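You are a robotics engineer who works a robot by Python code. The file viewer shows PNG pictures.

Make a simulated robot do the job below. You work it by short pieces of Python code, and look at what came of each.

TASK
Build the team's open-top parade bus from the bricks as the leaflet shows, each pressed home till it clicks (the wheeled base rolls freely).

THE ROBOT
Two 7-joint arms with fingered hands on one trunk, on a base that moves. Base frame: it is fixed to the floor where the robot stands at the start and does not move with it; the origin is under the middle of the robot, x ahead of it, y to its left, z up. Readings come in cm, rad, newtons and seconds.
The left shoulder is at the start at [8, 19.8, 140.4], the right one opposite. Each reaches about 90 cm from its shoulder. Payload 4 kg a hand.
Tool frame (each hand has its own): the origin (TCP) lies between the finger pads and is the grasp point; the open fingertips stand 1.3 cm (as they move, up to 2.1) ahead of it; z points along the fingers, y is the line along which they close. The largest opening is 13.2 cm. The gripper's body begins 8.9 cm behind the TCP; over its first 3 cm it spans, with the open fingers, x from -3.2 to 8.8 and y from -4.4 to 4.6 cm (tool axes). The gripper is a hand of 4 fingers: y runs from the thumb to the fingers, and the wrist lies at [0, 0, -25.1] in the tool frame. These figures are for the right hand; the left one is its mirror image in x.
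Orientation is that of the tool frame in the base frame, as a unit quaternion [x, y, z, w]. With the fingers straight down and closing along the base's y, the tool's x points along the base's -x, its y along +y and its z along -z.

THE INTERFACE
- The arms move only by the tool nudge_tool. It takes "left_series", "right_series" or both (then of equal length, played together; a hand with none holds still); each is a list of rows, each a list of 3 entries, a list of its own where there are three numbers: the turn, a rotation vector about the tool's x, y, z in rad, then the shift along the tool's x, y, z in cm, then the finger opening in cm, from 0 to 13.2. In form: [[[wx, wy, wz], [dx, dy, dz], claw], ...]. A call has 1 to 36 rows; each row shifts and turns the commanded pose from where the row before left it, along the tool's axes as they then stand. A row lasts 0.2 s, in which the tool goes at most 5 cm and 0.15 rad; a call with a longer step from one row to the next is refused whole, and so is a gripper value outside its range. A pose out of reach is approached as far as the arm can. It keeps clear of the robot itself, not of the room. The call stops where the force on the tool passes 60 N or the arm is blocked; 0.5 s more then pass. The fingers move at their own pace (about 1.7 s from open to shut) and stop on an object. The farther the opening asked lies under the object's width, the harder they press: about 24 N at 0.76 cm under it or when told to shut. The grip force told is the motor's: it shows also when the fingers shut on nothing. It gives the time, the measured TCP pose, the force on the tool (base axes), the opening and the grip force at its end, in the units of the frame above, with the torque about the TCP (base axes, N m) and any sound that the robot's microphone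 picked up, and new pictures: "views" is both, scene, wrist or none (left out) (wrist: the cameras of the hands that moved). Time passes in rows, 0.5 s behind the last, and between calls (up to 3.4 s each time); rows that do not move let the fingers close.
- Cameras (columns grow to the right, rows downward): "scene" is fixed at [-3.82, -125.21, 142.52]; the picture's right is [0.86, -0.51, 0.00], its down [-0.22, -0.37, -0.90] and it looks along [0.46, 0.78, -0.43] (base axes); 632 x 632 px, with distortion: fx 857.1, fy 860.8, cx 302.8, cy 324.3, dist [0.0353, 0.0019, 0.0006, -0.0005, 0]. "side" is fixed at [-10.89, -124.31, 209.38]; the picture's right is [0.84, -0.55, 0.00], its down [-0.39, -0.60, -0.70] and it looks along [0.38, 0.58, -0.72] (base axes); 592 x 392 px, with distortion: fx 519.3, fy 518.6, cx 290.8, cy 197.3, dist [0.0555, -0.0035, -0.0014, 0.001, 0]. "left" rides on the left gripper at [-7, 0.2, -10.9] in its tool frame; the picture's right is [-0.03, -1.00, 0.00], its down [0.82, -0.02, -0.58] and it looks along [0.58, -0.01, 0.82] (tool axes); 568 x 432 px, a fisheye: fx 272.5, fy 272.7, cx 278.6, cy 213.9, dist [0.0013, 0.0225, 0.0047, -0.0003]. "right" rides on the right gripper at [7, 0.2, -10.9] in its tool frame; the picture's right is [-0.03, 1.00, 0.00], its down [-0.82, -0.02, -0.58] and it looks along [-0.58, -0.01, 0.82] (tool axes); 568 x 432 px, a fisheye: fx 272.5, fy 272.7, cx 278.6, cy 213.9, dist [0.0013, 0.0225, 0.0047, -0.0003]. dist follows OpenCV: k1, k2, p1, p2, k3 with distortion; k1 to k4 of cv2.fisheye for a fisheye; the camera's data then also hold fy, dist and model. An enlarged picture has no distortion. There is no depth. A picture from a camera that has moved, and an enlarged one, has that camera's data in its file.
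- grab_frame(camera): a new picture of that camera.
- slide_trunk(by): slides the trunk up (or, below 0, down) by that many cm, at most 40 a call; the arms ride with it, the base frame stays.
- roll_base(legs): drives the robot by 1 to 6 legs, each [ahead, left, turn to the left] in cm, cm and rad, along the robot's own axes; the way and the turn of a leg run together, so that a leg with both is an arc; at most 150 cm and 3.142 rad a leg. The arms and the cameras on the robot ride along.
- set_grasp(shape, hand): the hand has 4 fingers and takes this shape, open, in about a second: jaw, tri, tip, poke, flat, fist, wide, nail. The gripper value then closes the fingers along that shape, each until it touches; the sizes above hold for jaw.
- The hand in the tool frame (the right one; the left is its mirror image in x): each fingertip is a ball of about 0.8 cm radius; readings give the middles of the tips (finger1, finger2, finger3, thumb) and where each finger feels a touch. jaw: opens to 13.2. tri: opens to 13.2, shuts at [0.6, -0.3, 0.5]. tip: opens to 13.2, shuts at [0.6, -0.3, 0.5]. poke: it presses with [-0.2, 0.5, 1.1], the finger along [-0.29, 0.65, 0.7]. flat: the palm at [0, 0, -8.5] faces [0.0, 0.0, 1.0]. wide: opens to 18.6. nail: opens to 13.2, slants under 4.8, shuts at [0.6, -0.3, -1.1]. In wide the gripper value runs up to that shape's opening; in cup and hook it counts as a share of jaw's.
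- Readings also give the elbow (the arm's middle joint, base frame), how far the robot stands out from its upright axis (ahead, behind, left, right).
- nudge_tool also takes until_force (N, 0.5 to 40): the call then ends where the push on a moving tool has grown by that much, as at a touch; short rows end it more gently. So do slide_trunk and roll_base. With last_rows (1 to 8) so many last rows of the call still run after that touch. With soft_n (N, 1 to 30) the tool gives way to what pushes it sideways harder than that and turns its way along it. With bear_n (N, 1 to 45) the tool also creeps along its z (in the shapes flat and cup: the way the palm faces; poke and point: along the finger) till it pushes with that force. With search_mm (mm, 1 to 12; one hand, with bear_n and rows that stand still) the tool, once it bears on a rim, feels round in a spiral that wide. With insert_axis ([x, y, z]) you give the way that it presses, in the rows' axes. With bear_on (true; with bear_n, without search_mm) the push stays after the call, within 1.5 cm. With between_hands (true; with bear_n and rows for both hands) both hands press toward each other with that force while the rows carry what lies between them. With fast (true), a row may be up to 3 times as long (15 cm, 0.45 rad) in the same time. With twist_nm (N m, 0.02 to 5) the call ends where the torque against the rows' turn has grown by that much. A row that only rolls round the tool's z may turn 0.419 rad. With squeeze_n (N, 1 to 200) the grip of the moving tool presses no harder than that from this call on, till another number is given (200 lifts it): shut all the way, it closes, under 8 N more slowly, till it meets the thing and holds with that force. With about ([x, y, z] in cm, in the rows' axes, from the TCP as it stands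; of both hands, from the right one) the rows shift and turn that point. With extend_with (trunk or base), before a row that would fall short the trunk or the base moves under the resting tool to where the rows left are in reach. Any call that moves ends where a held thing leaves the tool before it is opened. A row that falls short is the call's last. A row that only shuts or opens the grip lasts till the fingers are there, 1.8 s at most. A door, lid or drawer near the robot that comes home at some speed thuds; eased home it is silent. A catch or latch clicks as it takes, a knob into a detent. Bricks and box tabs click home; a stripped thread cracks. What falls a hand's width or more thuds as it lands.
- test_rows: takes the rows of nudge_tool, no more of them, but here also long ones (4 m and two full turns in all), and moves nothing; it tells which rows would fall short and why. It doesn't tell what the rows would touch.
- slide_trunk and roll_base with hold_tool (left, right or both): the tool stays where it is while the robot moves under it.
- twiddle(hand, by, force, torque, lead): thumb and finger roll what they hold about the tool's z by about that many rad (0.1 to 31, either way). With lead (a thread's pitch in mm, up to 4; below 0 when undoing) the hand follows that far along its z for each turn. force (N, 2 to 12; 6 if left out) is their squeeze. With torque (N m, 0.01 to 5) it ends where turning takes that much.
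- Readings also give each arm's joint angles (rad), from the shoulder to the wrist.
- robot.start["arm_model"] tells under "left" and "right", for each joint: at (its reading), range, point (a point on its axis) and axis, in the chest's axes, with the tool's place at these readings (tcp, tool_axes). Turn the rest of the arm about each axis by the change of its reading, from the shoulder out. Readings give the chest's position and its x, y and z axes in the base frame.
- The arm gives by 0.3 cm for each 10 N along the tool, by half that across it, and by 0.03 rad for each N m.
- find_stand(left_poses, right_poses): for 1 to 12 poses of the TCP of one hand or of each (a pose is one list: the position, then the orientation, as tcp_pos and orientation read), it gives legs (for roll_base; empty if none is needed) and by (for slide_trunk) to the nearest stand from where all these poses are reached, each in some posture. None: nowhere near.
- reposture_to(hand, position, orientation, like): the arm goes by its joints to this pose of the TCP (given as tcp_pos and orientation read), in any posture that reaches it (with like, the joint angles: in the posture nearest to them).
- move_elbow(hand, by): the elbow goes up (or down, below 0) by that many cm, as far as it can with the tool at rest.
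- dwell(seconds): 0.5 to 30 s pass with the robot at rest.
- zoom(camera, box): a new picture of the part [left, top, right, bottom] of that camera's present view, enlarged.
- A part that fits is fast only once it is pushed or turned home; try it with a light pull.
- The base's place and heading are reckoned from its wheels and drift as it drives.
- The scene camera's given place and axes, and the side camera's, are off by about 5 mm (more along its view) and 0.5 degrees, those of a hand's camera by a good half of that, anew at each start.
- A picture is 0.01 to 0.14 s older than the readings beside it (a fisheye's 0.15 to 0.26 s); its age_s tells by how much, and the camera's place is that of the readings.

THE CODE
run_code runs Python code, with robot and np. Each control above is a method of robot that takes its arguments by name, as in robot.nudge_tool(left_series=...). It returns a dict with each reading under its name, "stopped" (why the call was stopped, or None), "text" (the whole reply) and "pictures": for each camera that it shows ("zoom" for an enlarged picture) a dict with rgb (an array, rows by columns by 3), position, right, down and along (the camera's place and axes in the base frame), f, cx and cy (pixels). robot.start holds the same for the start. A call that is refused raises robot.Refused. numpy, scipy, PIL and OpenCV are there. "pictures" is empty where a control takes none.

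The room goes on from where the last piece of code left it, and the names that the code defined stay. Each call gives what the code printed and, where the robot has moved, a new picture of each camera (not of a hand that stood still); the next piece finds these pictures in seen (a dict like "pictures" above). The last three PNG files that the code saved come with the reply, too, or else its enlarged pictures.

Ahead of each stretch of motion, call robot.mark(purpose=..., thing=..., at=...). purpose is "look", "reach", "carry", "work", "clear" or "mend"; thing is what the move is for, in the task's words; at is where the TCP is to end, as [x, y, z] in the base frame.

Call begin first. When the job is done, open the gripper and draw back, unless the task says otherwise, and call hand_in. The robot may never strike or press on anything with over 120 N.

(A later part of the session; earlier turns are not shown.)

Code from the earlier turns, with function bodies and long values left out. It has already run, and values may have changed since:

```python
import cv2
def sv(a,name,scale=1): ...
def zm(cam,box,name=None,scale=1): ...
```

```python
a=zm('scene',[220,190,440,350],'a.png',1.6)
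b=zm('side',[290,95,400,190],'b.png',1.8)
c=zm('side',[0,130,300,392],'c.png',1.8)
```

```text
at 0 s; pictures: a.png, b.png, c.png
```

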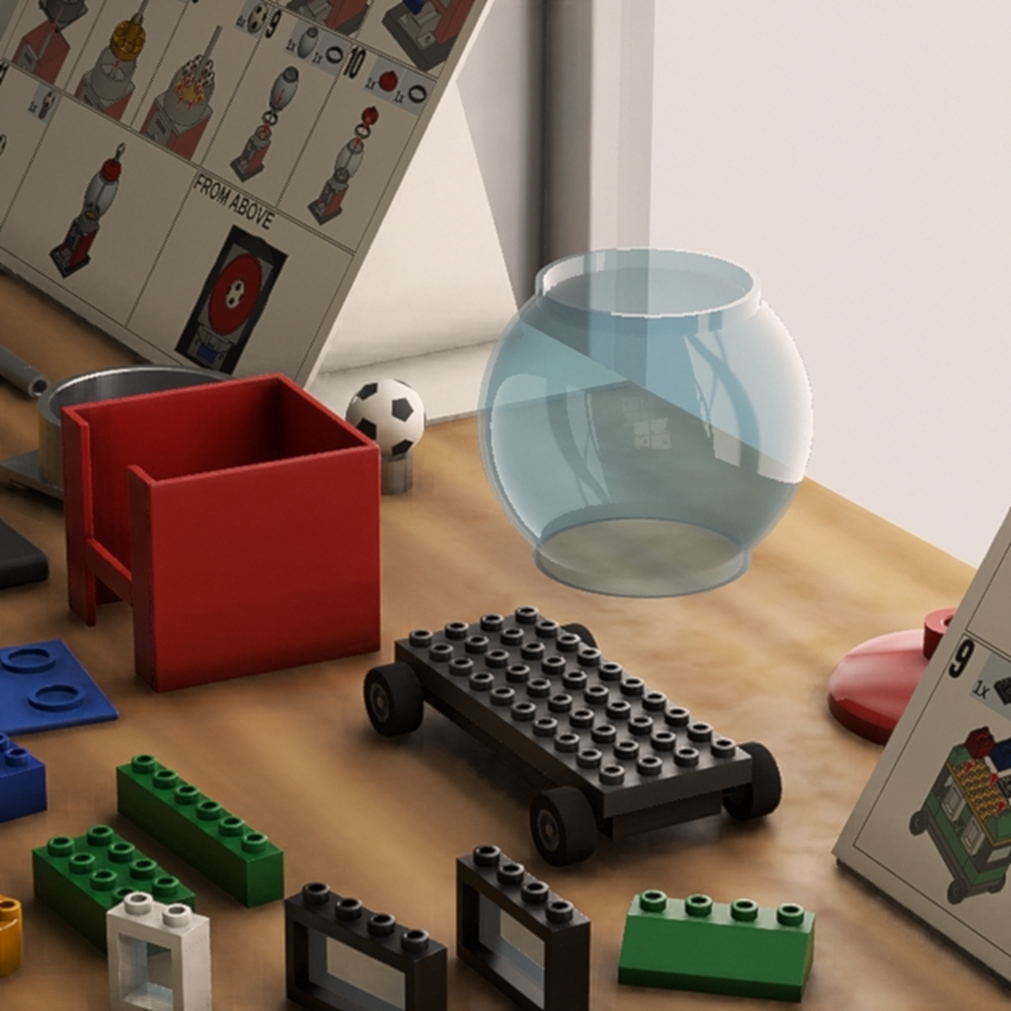

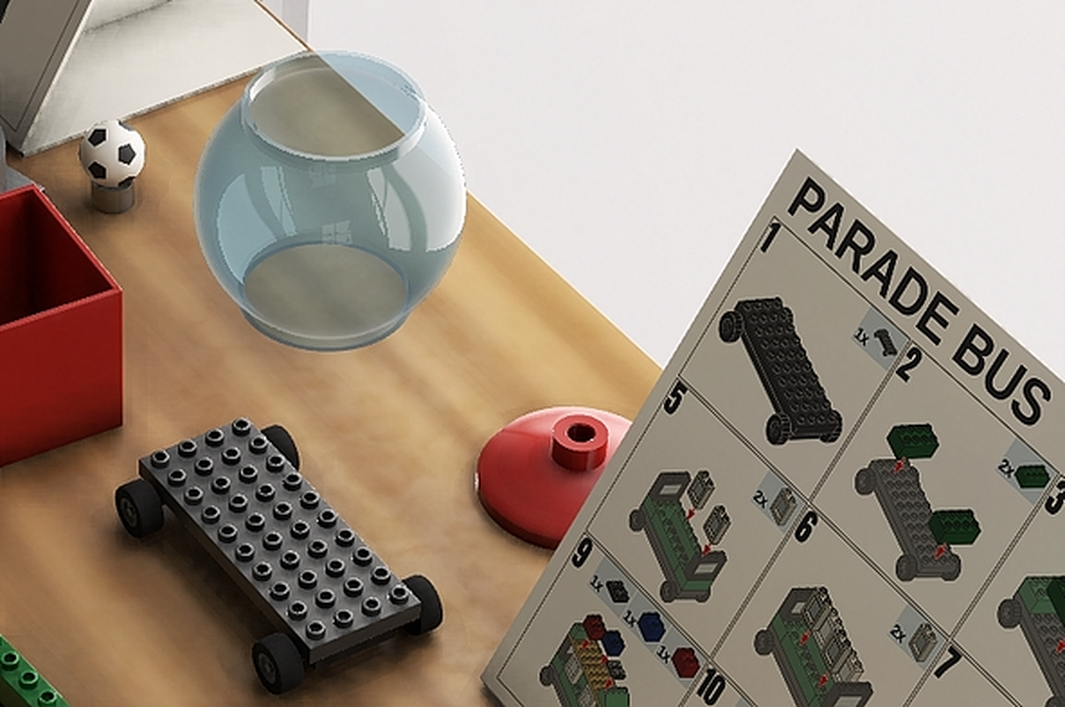

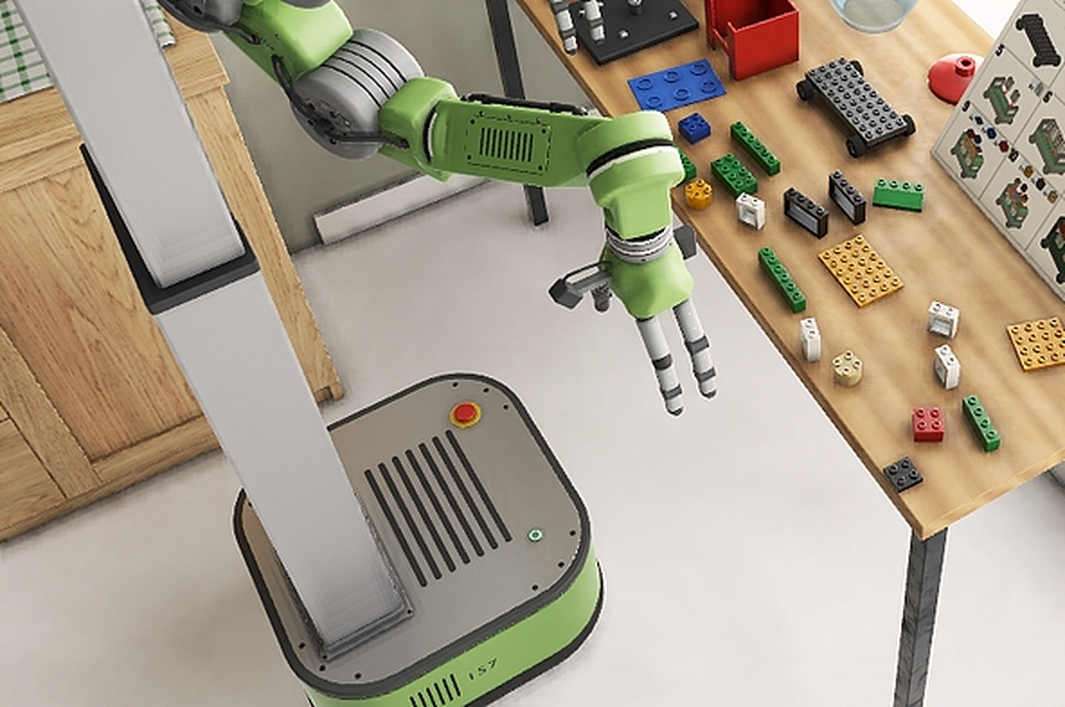

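```python
from scipy.spatial.transform import Rotation as Rot
from scipy.optimize import least_squares
np.set_printoptions(precision=3,suppress=True,linewidth=160)
def camR(p):
    R=np.array([p['right'],p['down'],p['along']],float)  # rows
    U,S,Vt=np.linalg.svd(R); return U@Vt
def proj(p,X):
    X=np.atleast_2d(np.asarray(X,float)); c=(X-np.asarray(p['position']))@camR(p).T
    m=p.get('model'); fx=p['f']; fy=p.get('fy',fx)
    x=c[:,0]/c[:,2]; y=c[:,1]/c[:,2]
    if m=='radial':
        k1,k2,p1,p2,k3=p['dist']; r2=x*x+y*y; s=1+k1*r2+k2*r2**2+k3*r2**3
        x,y=x*s+2*p1*x*y+p2*(r2+2*x*x), y*s+p1*(r2+2*y*y)+2*p2*x*y
    elif m=='fisheye':
        r=np.hypot(c[:,0],c[:,1])+1e-12; th=np.arctan2(r,c[:,2]); k=p['dist']
        td=th*(1+k[0]*th**2+k[1]*th**4+k[2]*th**6+k[3]*th**8); x=td*c[:,0]/r; y=td*c[:,1]/r
    return np.stack([fx*x+p['cx'],fy*y+p['cy']],1)
def ray(p,uv):
    uv=np.atleast_2d(np.asarray(uv,float)); m=p.get('model'); fx=p['f']; fy=p.get('fy',fx)
    K=np.array([[fx,0,p['cx']],[0,fy,p['cy']],[0,0,1]])
    if m=='radial': n=cv2.undistortPoints(uv[:,None,:],K,np.array(p['dist']))[:,0]; d=np.c_[n,np.ones(len(n))]
    elif m=='fisheye':
        x=(uv[:,0]-p['cx'])/fx; y=(uv[:,1]-p['cy'])/fy; td=np.hypot(x,y)+1e-12; th=td.copy(); k=p['dist']
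        for _ in range(30): th=td/(1+k[0]*th**2+k[1]*th**4+k[2]*th**6+k[3]*th**8)
        d=np.c_[np.sin(th)*x/td,np.sin(th)*y/td,np.cos(th)]
    else: d=np.c_[(uv[:,0]-p['cx'])/fx,(uv[:,1]-p['cy'])/fy,np.ones(len(uv))]
    d=d@camR(p); return d/np.linalg.norm(d,axis=1,keepdims=True)
def onz(p,uv,z):
    d=ray(p,uv); o=np.asarray(p['position']); return o+d*((z-o[2])/d[:,2])[:,None]
def tri(obs):
    A=np.zeros((3,3)); b=np.zeros(3); L=[]
    for p,uv in obs:
        d=ray(p,uv)[0]; M=np.eye(3)-np.outer(d,d); A+=M; b+=M@p['position']; L.append((M,p['position']))
    X=np.linalg.solve(A,b); return X,[round(float(np.linalg.norm(M@(X-o))),2) for M,o in L]
S0=robot.start['pictures']
sc,sd=S0['scene'],S0['side']
print('table corner',tri([(sc,[393,586]),(sd,[334,329])]))
print('leaf BL',tri([(sc,[403.5,350]),(sd,[339.5,185])]))
print('leaf BR',tri([(sc,[583,474]),(sd,[413.5,268])]))
print('leaf TL',tri([(sc,[486,183]),(sd,[381.5,115.5])]))
sv(sc['rgb'],'a.png',2); sv(sd['rgb'],'b.png',2)
```

```text
table corner (array([ 41.26 , -67.482,  77.033]), [0.45, 0.45])
leaf BL (array([ 78.562, -20.011,  75.314]), [0.17, 0.17])
leaf BR (array([ 73.849, -64.236,  78.11 ]), [0.26, 0.26])
leaf TL (array([ 90.929, -23.368, 103.854]), [0.12, 0.12])
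at 0 s; pictures: a.png, b.png
```

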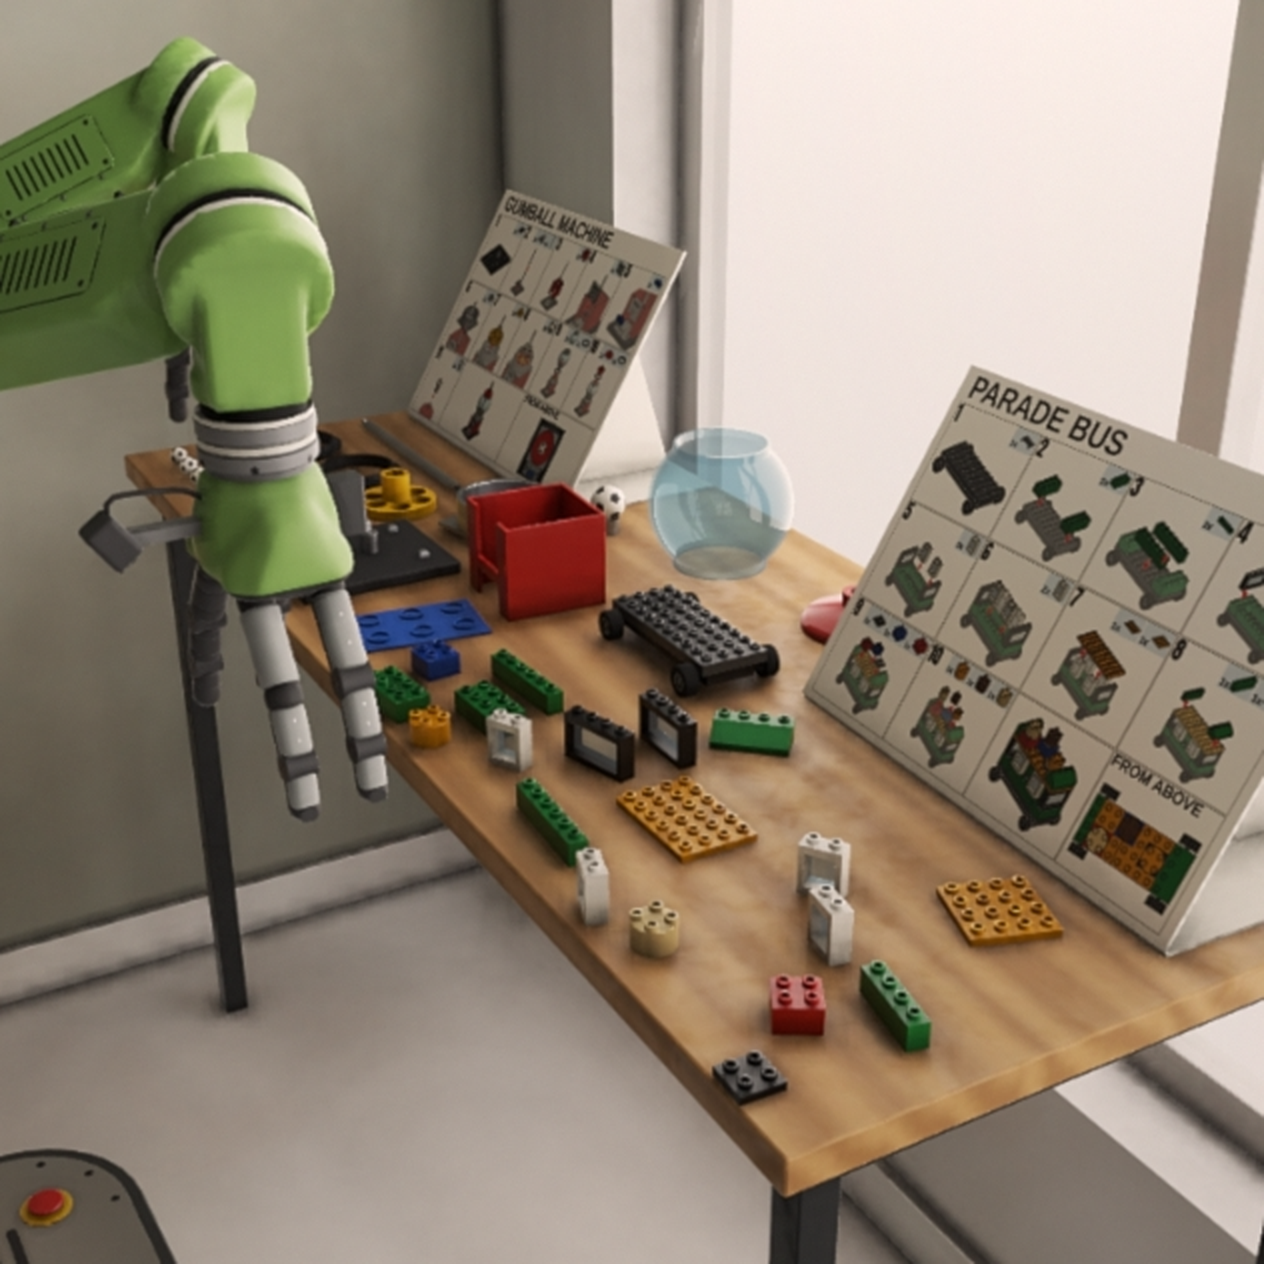

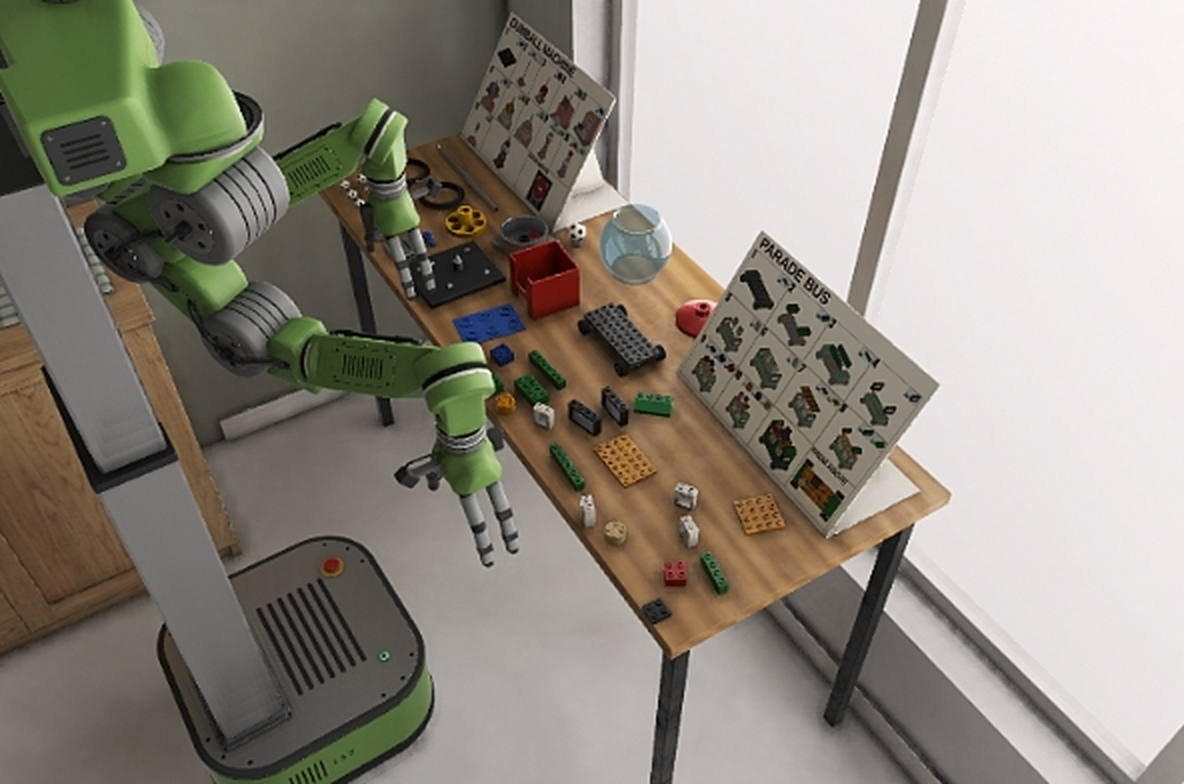

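```python
import time
def tiles(cam,x0,y0,x1,y1,w,h,ov=0.85):
    T=[]
    nx=max(1,int(np.ceil((x1-x0-w)/(w*ov)))+1); ny=max(1,int(np.ceil((y1-y0-h)/(h*ov)))+1)
    for x in np.linspace(x0,x1-w,nx):
        for y in np.linspace(y0,y1-h,ny):
            T.append(zm(cam,[int(x),int(y),int(x)+w,int(y)+h]))
    return T
def sample(T,X):
    sh=X.shape[:-1]; P=X.reshape(-1,3); out=np.zeros((len(P),3),np.uint8); best=np.full(len(P),-1e9)
    for p in T:
        uv=proj(p,P); H,W=p['rgb'].shape[:2]
        m=np.minimum(np.minimum(uv[:,0],W-1-uv[:,0]),np.minimum(uv[:,1],H-1-uv[:,1]))
        m[(P-p['position'])@p['along']<=0]=-1e9
        sel=(m>best)&(m>0)
        if not sel.any(): continue
        im=cv2.remap(np.ascontiguousarray(p['rgb']),uv[:,0].reshape(sh).astype(np.float32),uv[:,1].reshape(sh).astype(np.float32),cv2.INTER_CUBIC).reshape(-1,3)
        out[sel]=im[sel]; best[sel]=m[sel]
    return out.reshape(sh+(3,))
t=time.time()
TL_sc=tiles('scene',400,180,632,480,105,105)
print(len(TL_sc),time.time()-t)
BL=np.array([78.562,-20.011,75.314]);BR=np.array([73.849,-64.236,78.11]);TLc=np.array([90.929,-23.368,103.854])
ex=(BR-BL); ey=(TLc-BL)
def leaf(T,u0,u1,v0,v1,n):
    W=n; H=int(n*(v1-v0)*np.linalg.norm(ey)/((u1-u0)*np.linalg.norm(ex)))
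    u,v=np.meshgrid(np.linspace(u0,u1,W),np.linspace(v1,v0,H))
    return sample(T,BL+u[...,None]*ex+v[...,None]*ey)
im=leaf(TL_sc,-0.02,1.05,-0.03,1.02,1600)
sv(np.clip(im*1.25,0,255),'a.png')
```

```text
12 11.886590957641602
at 0 s; pictures: a.png
```

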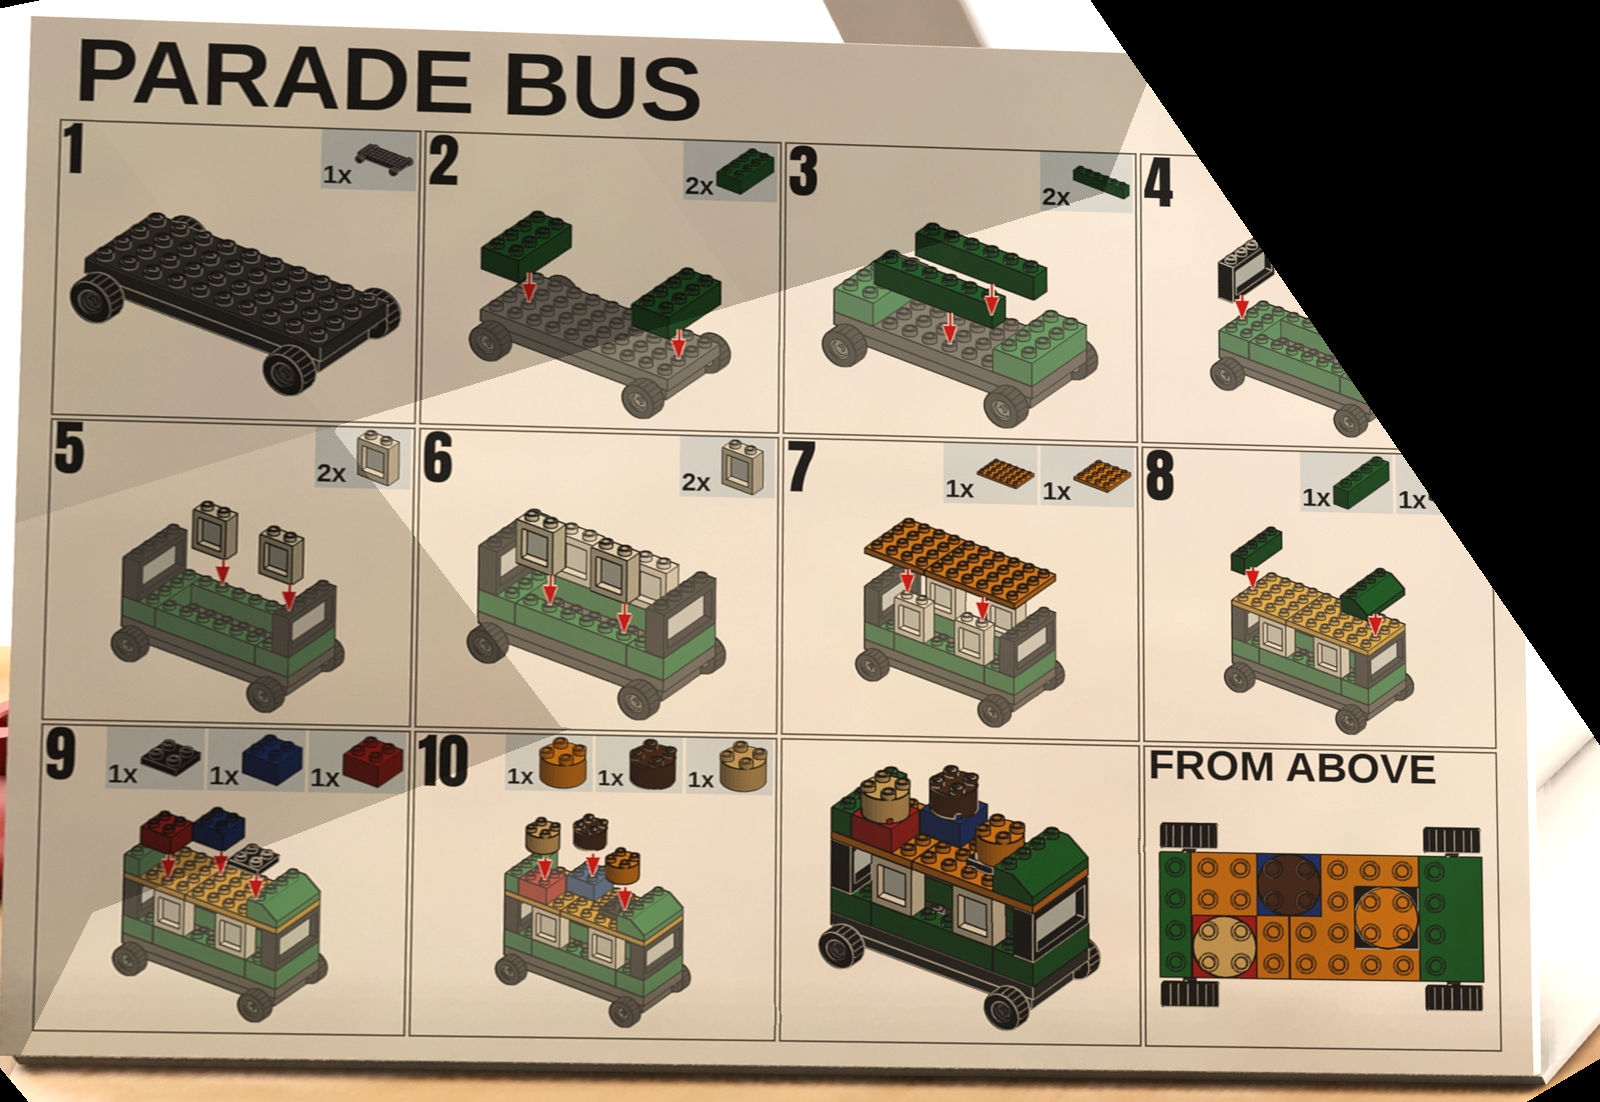

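```python
im=leaf(TL_sc,0.02,0.52,0.31,0.6,1700); sv(np.clip(im*1.3,0,255),'a.png')
im=leaf(TL_sc,0.5,1.0,0.3,0.6,1700); sv(np.clip(im*1.3,0,255),'b.png')
im=leaf(TL_sc,0.5,1.0,0.0,0.32,1700); sv(np.clip(im*1.3,0,255),'c.png')
```

```text
at 0 s; pictures: a.png, b.png, c.png
```

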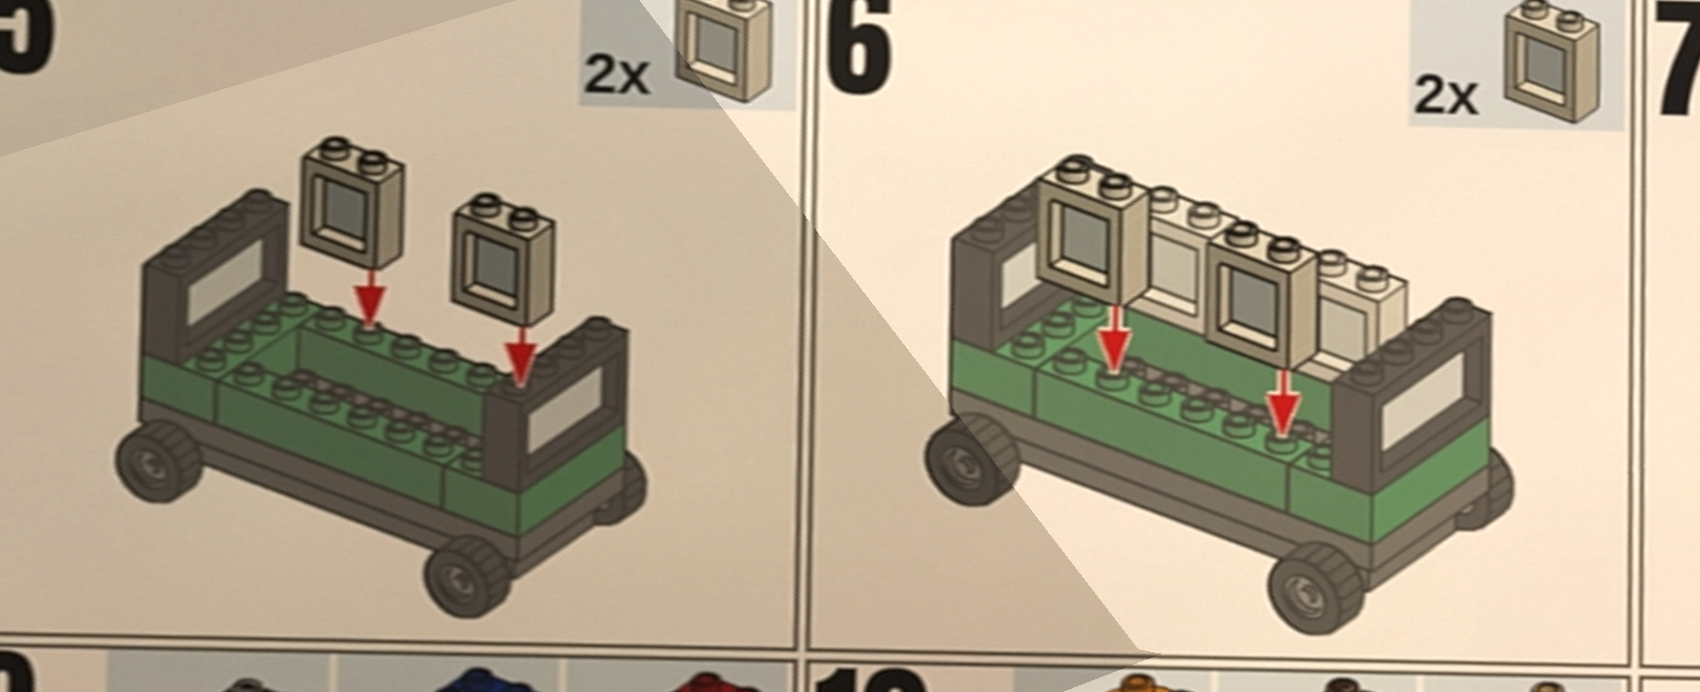

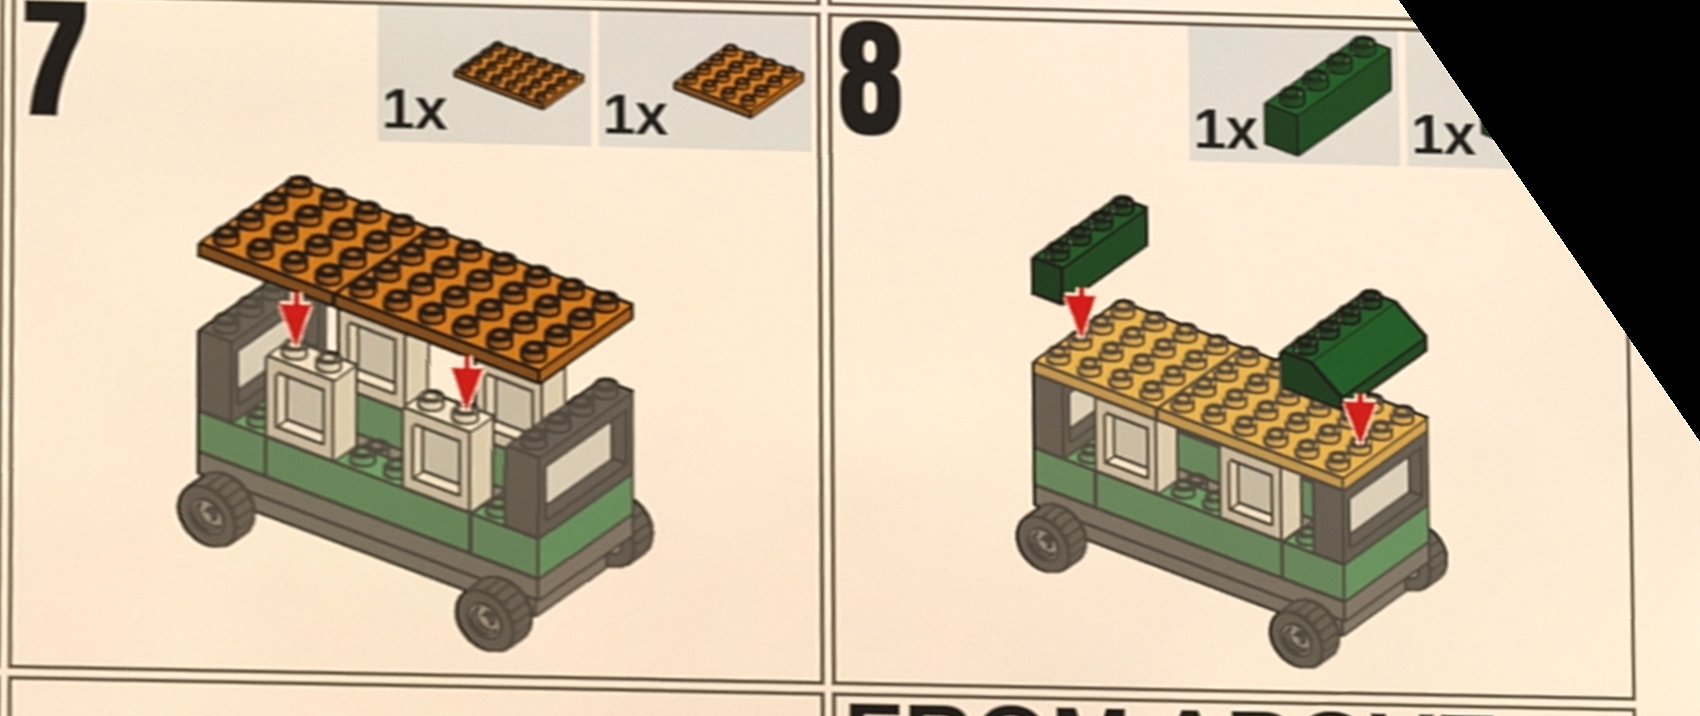

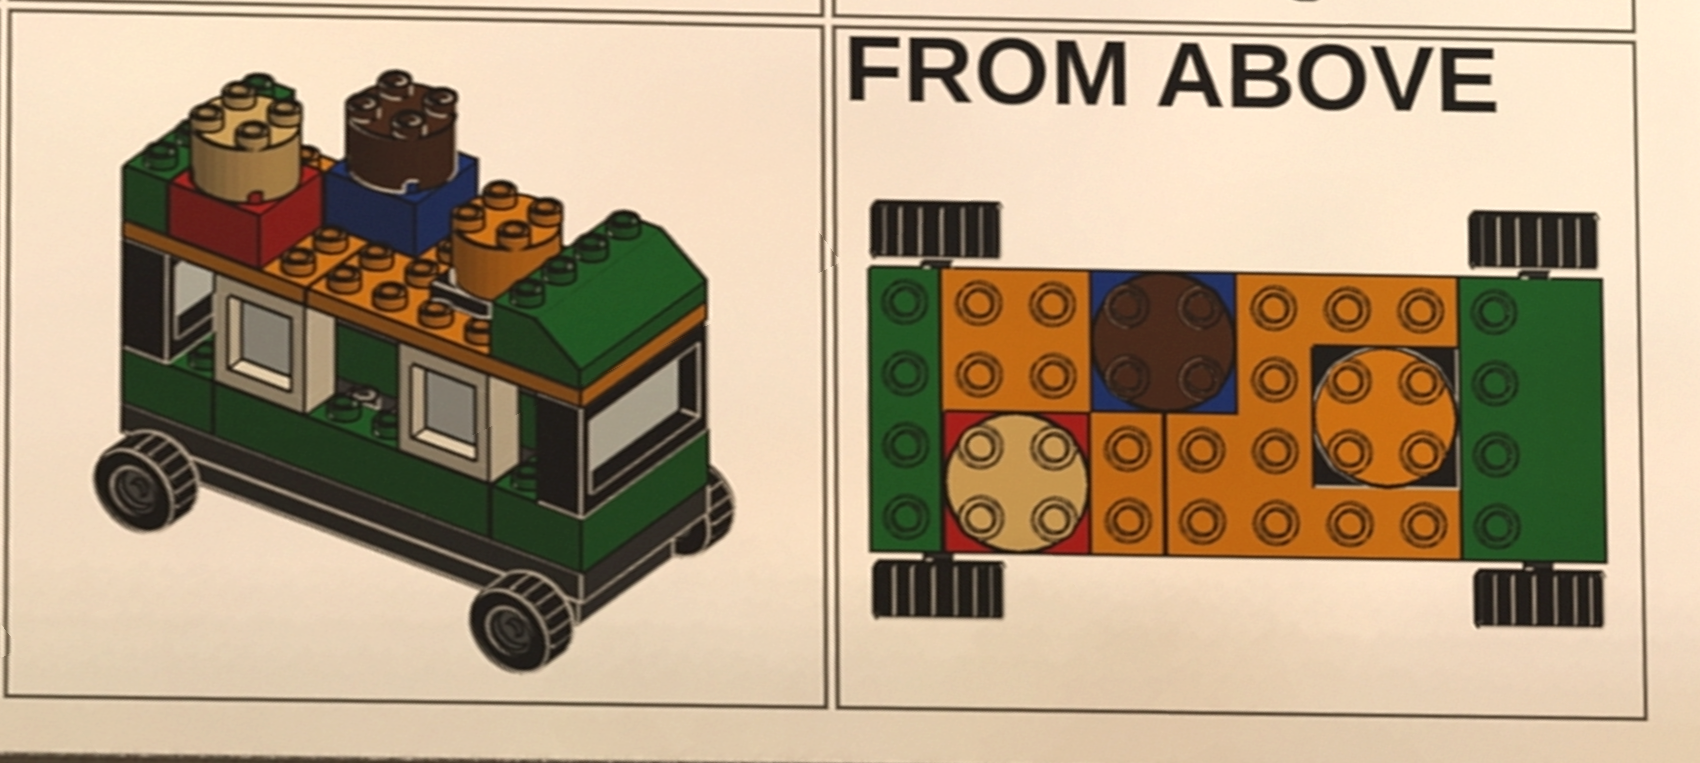

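```python
a=zm('side',[235,100,305,160],'a.png',1.8)
b=zm('side',[395,205,495,290],'b.png',1.8)
c=zm('left',[150,0,400,100],'c.png',1.8)
```

```text
at 0 s; pictures: a.png, b.png, c.png
```

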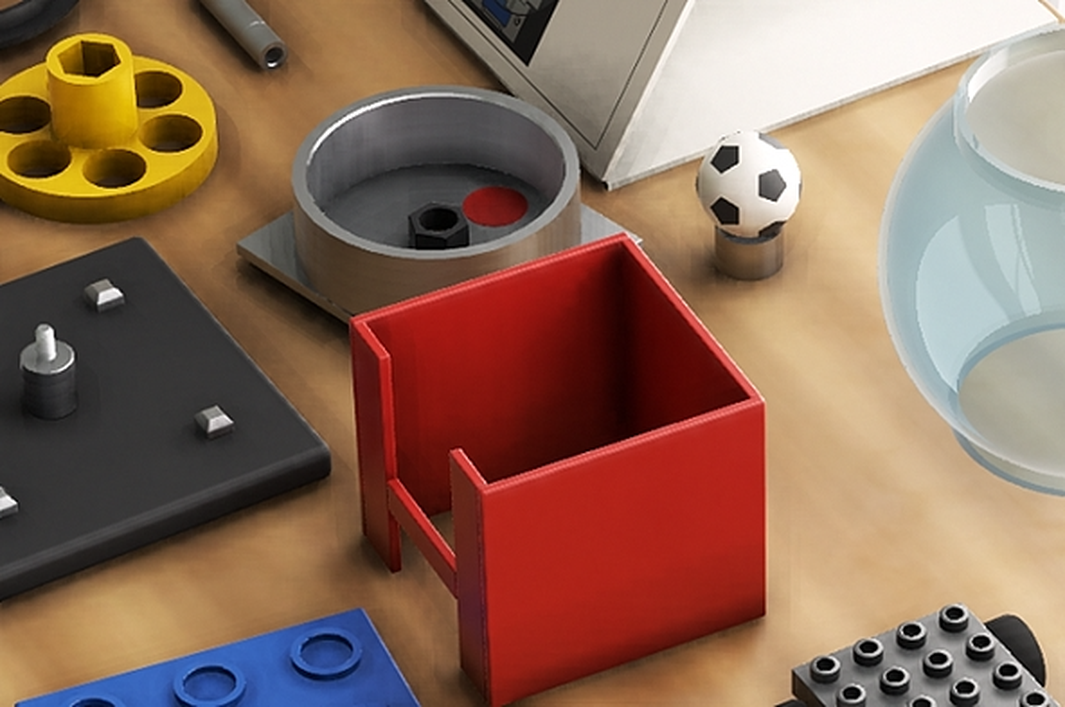

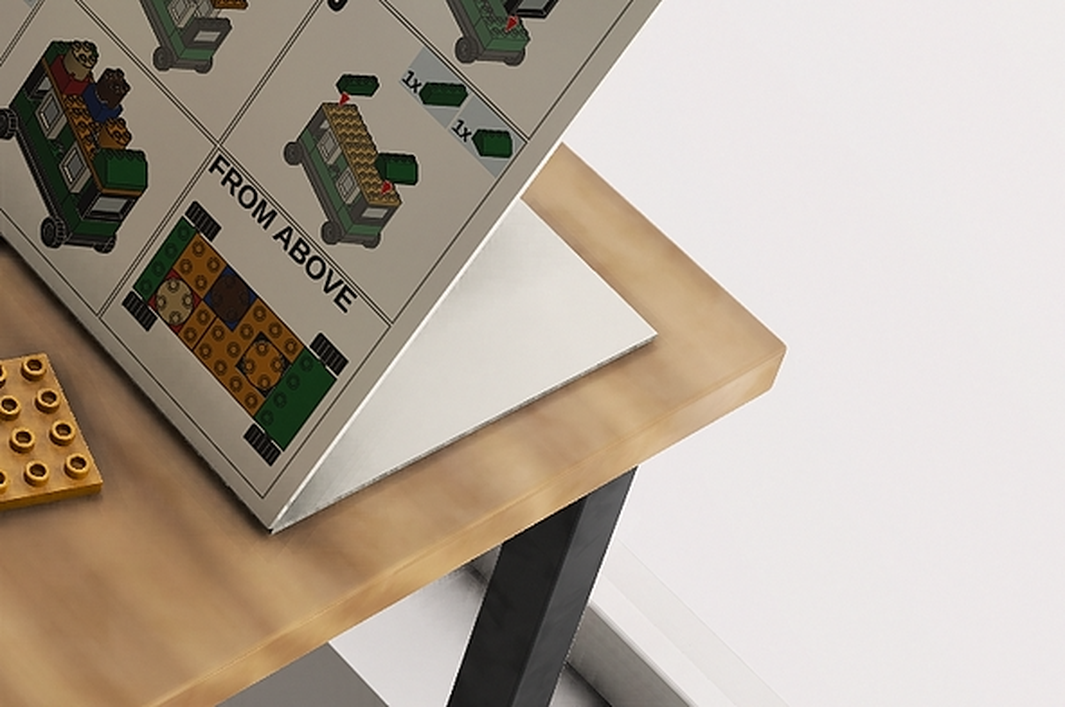

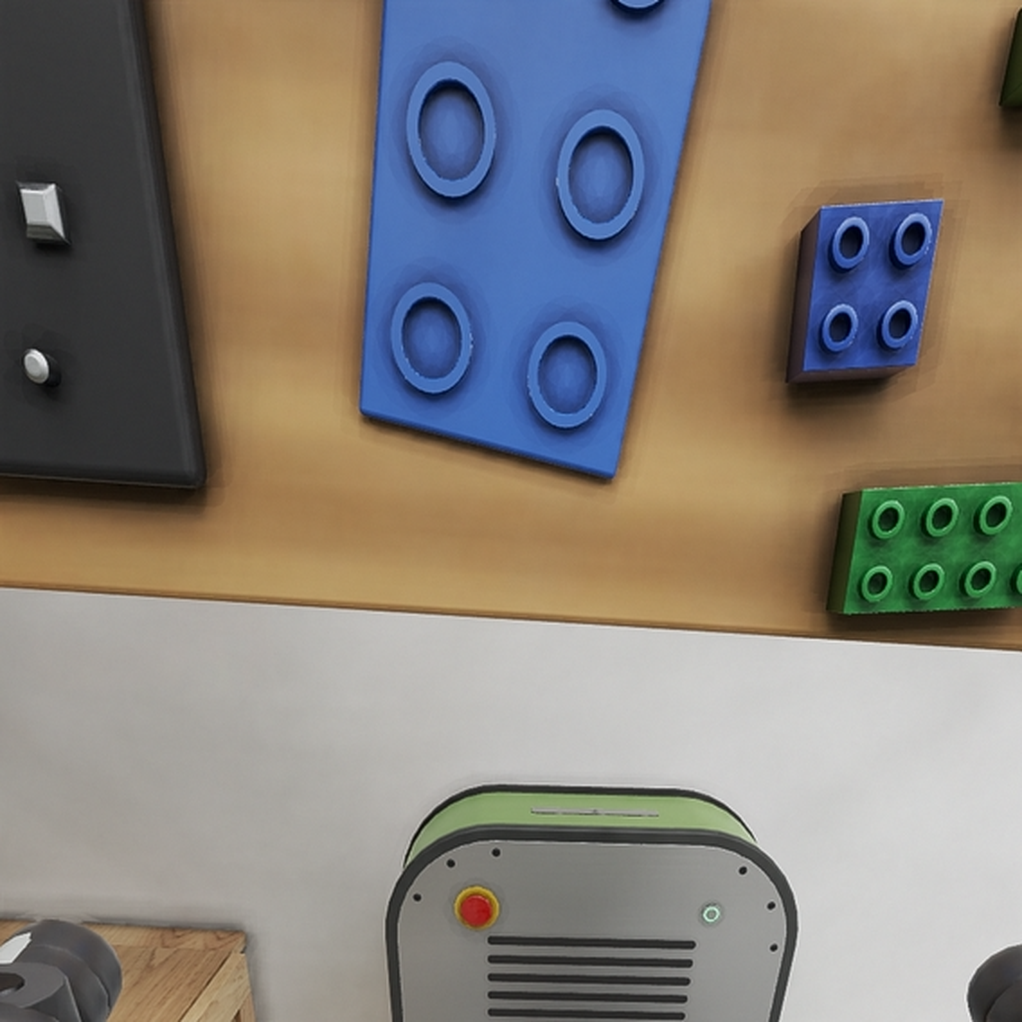

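```python
T_sc=tiles('scene',175,280,545,560,105,105)
T_sd=tiles('side',230,140,400,318,98,65)
print(len(T_sc),len(T_sd))
def ortho(T,z,x0,x1,y0,y1,ppc=20):
    # picture: right = -y, up = +x
    ys=y1-np.arange(int((y1-y0)*ppc))/ppc; xs=x1-np.arange(int((x1-x0)*ppc))/ppc
    Y,X=np.meshgrid(ys,xs); return sample(T,np.stack([X,Y,np.full_like(X,z)],-1))
def grid(im,x0,x1,y0,y1,ppc,step=5):
    im=np.ascontiguousarray(im)
    for x in np.arange(np.ceil(x0/step)*step,x1,step):
        r=int((x1-x)*ppc); cv2.line(im,(0,r),(12,r),(255,255,0),1); cv2.putText(im,'%g'%x,(14,r+4),0,0.45,(255,255,0),1)
    for y in np.arange(np.ceil(y0/step)*step,y1,step):
        c=int((y1-y)*ppc); cv2.line(im,(c,0),(c,12),(255,255,0),1); cv2.putText(im,'%g'%y,(c-10,26),0,0.45,(255,255,0),1)
    return im
bx=(38,82,-70,12)
sv(grid(ortho(T_sc,78.5,*bx),*bx,20),'a.png'); sv(grid(ortho(T_sd,78.5,*bx),*bx,20),'b.png')
```

```text
12 8
at 0 s; pictures: a.png, b.png
```

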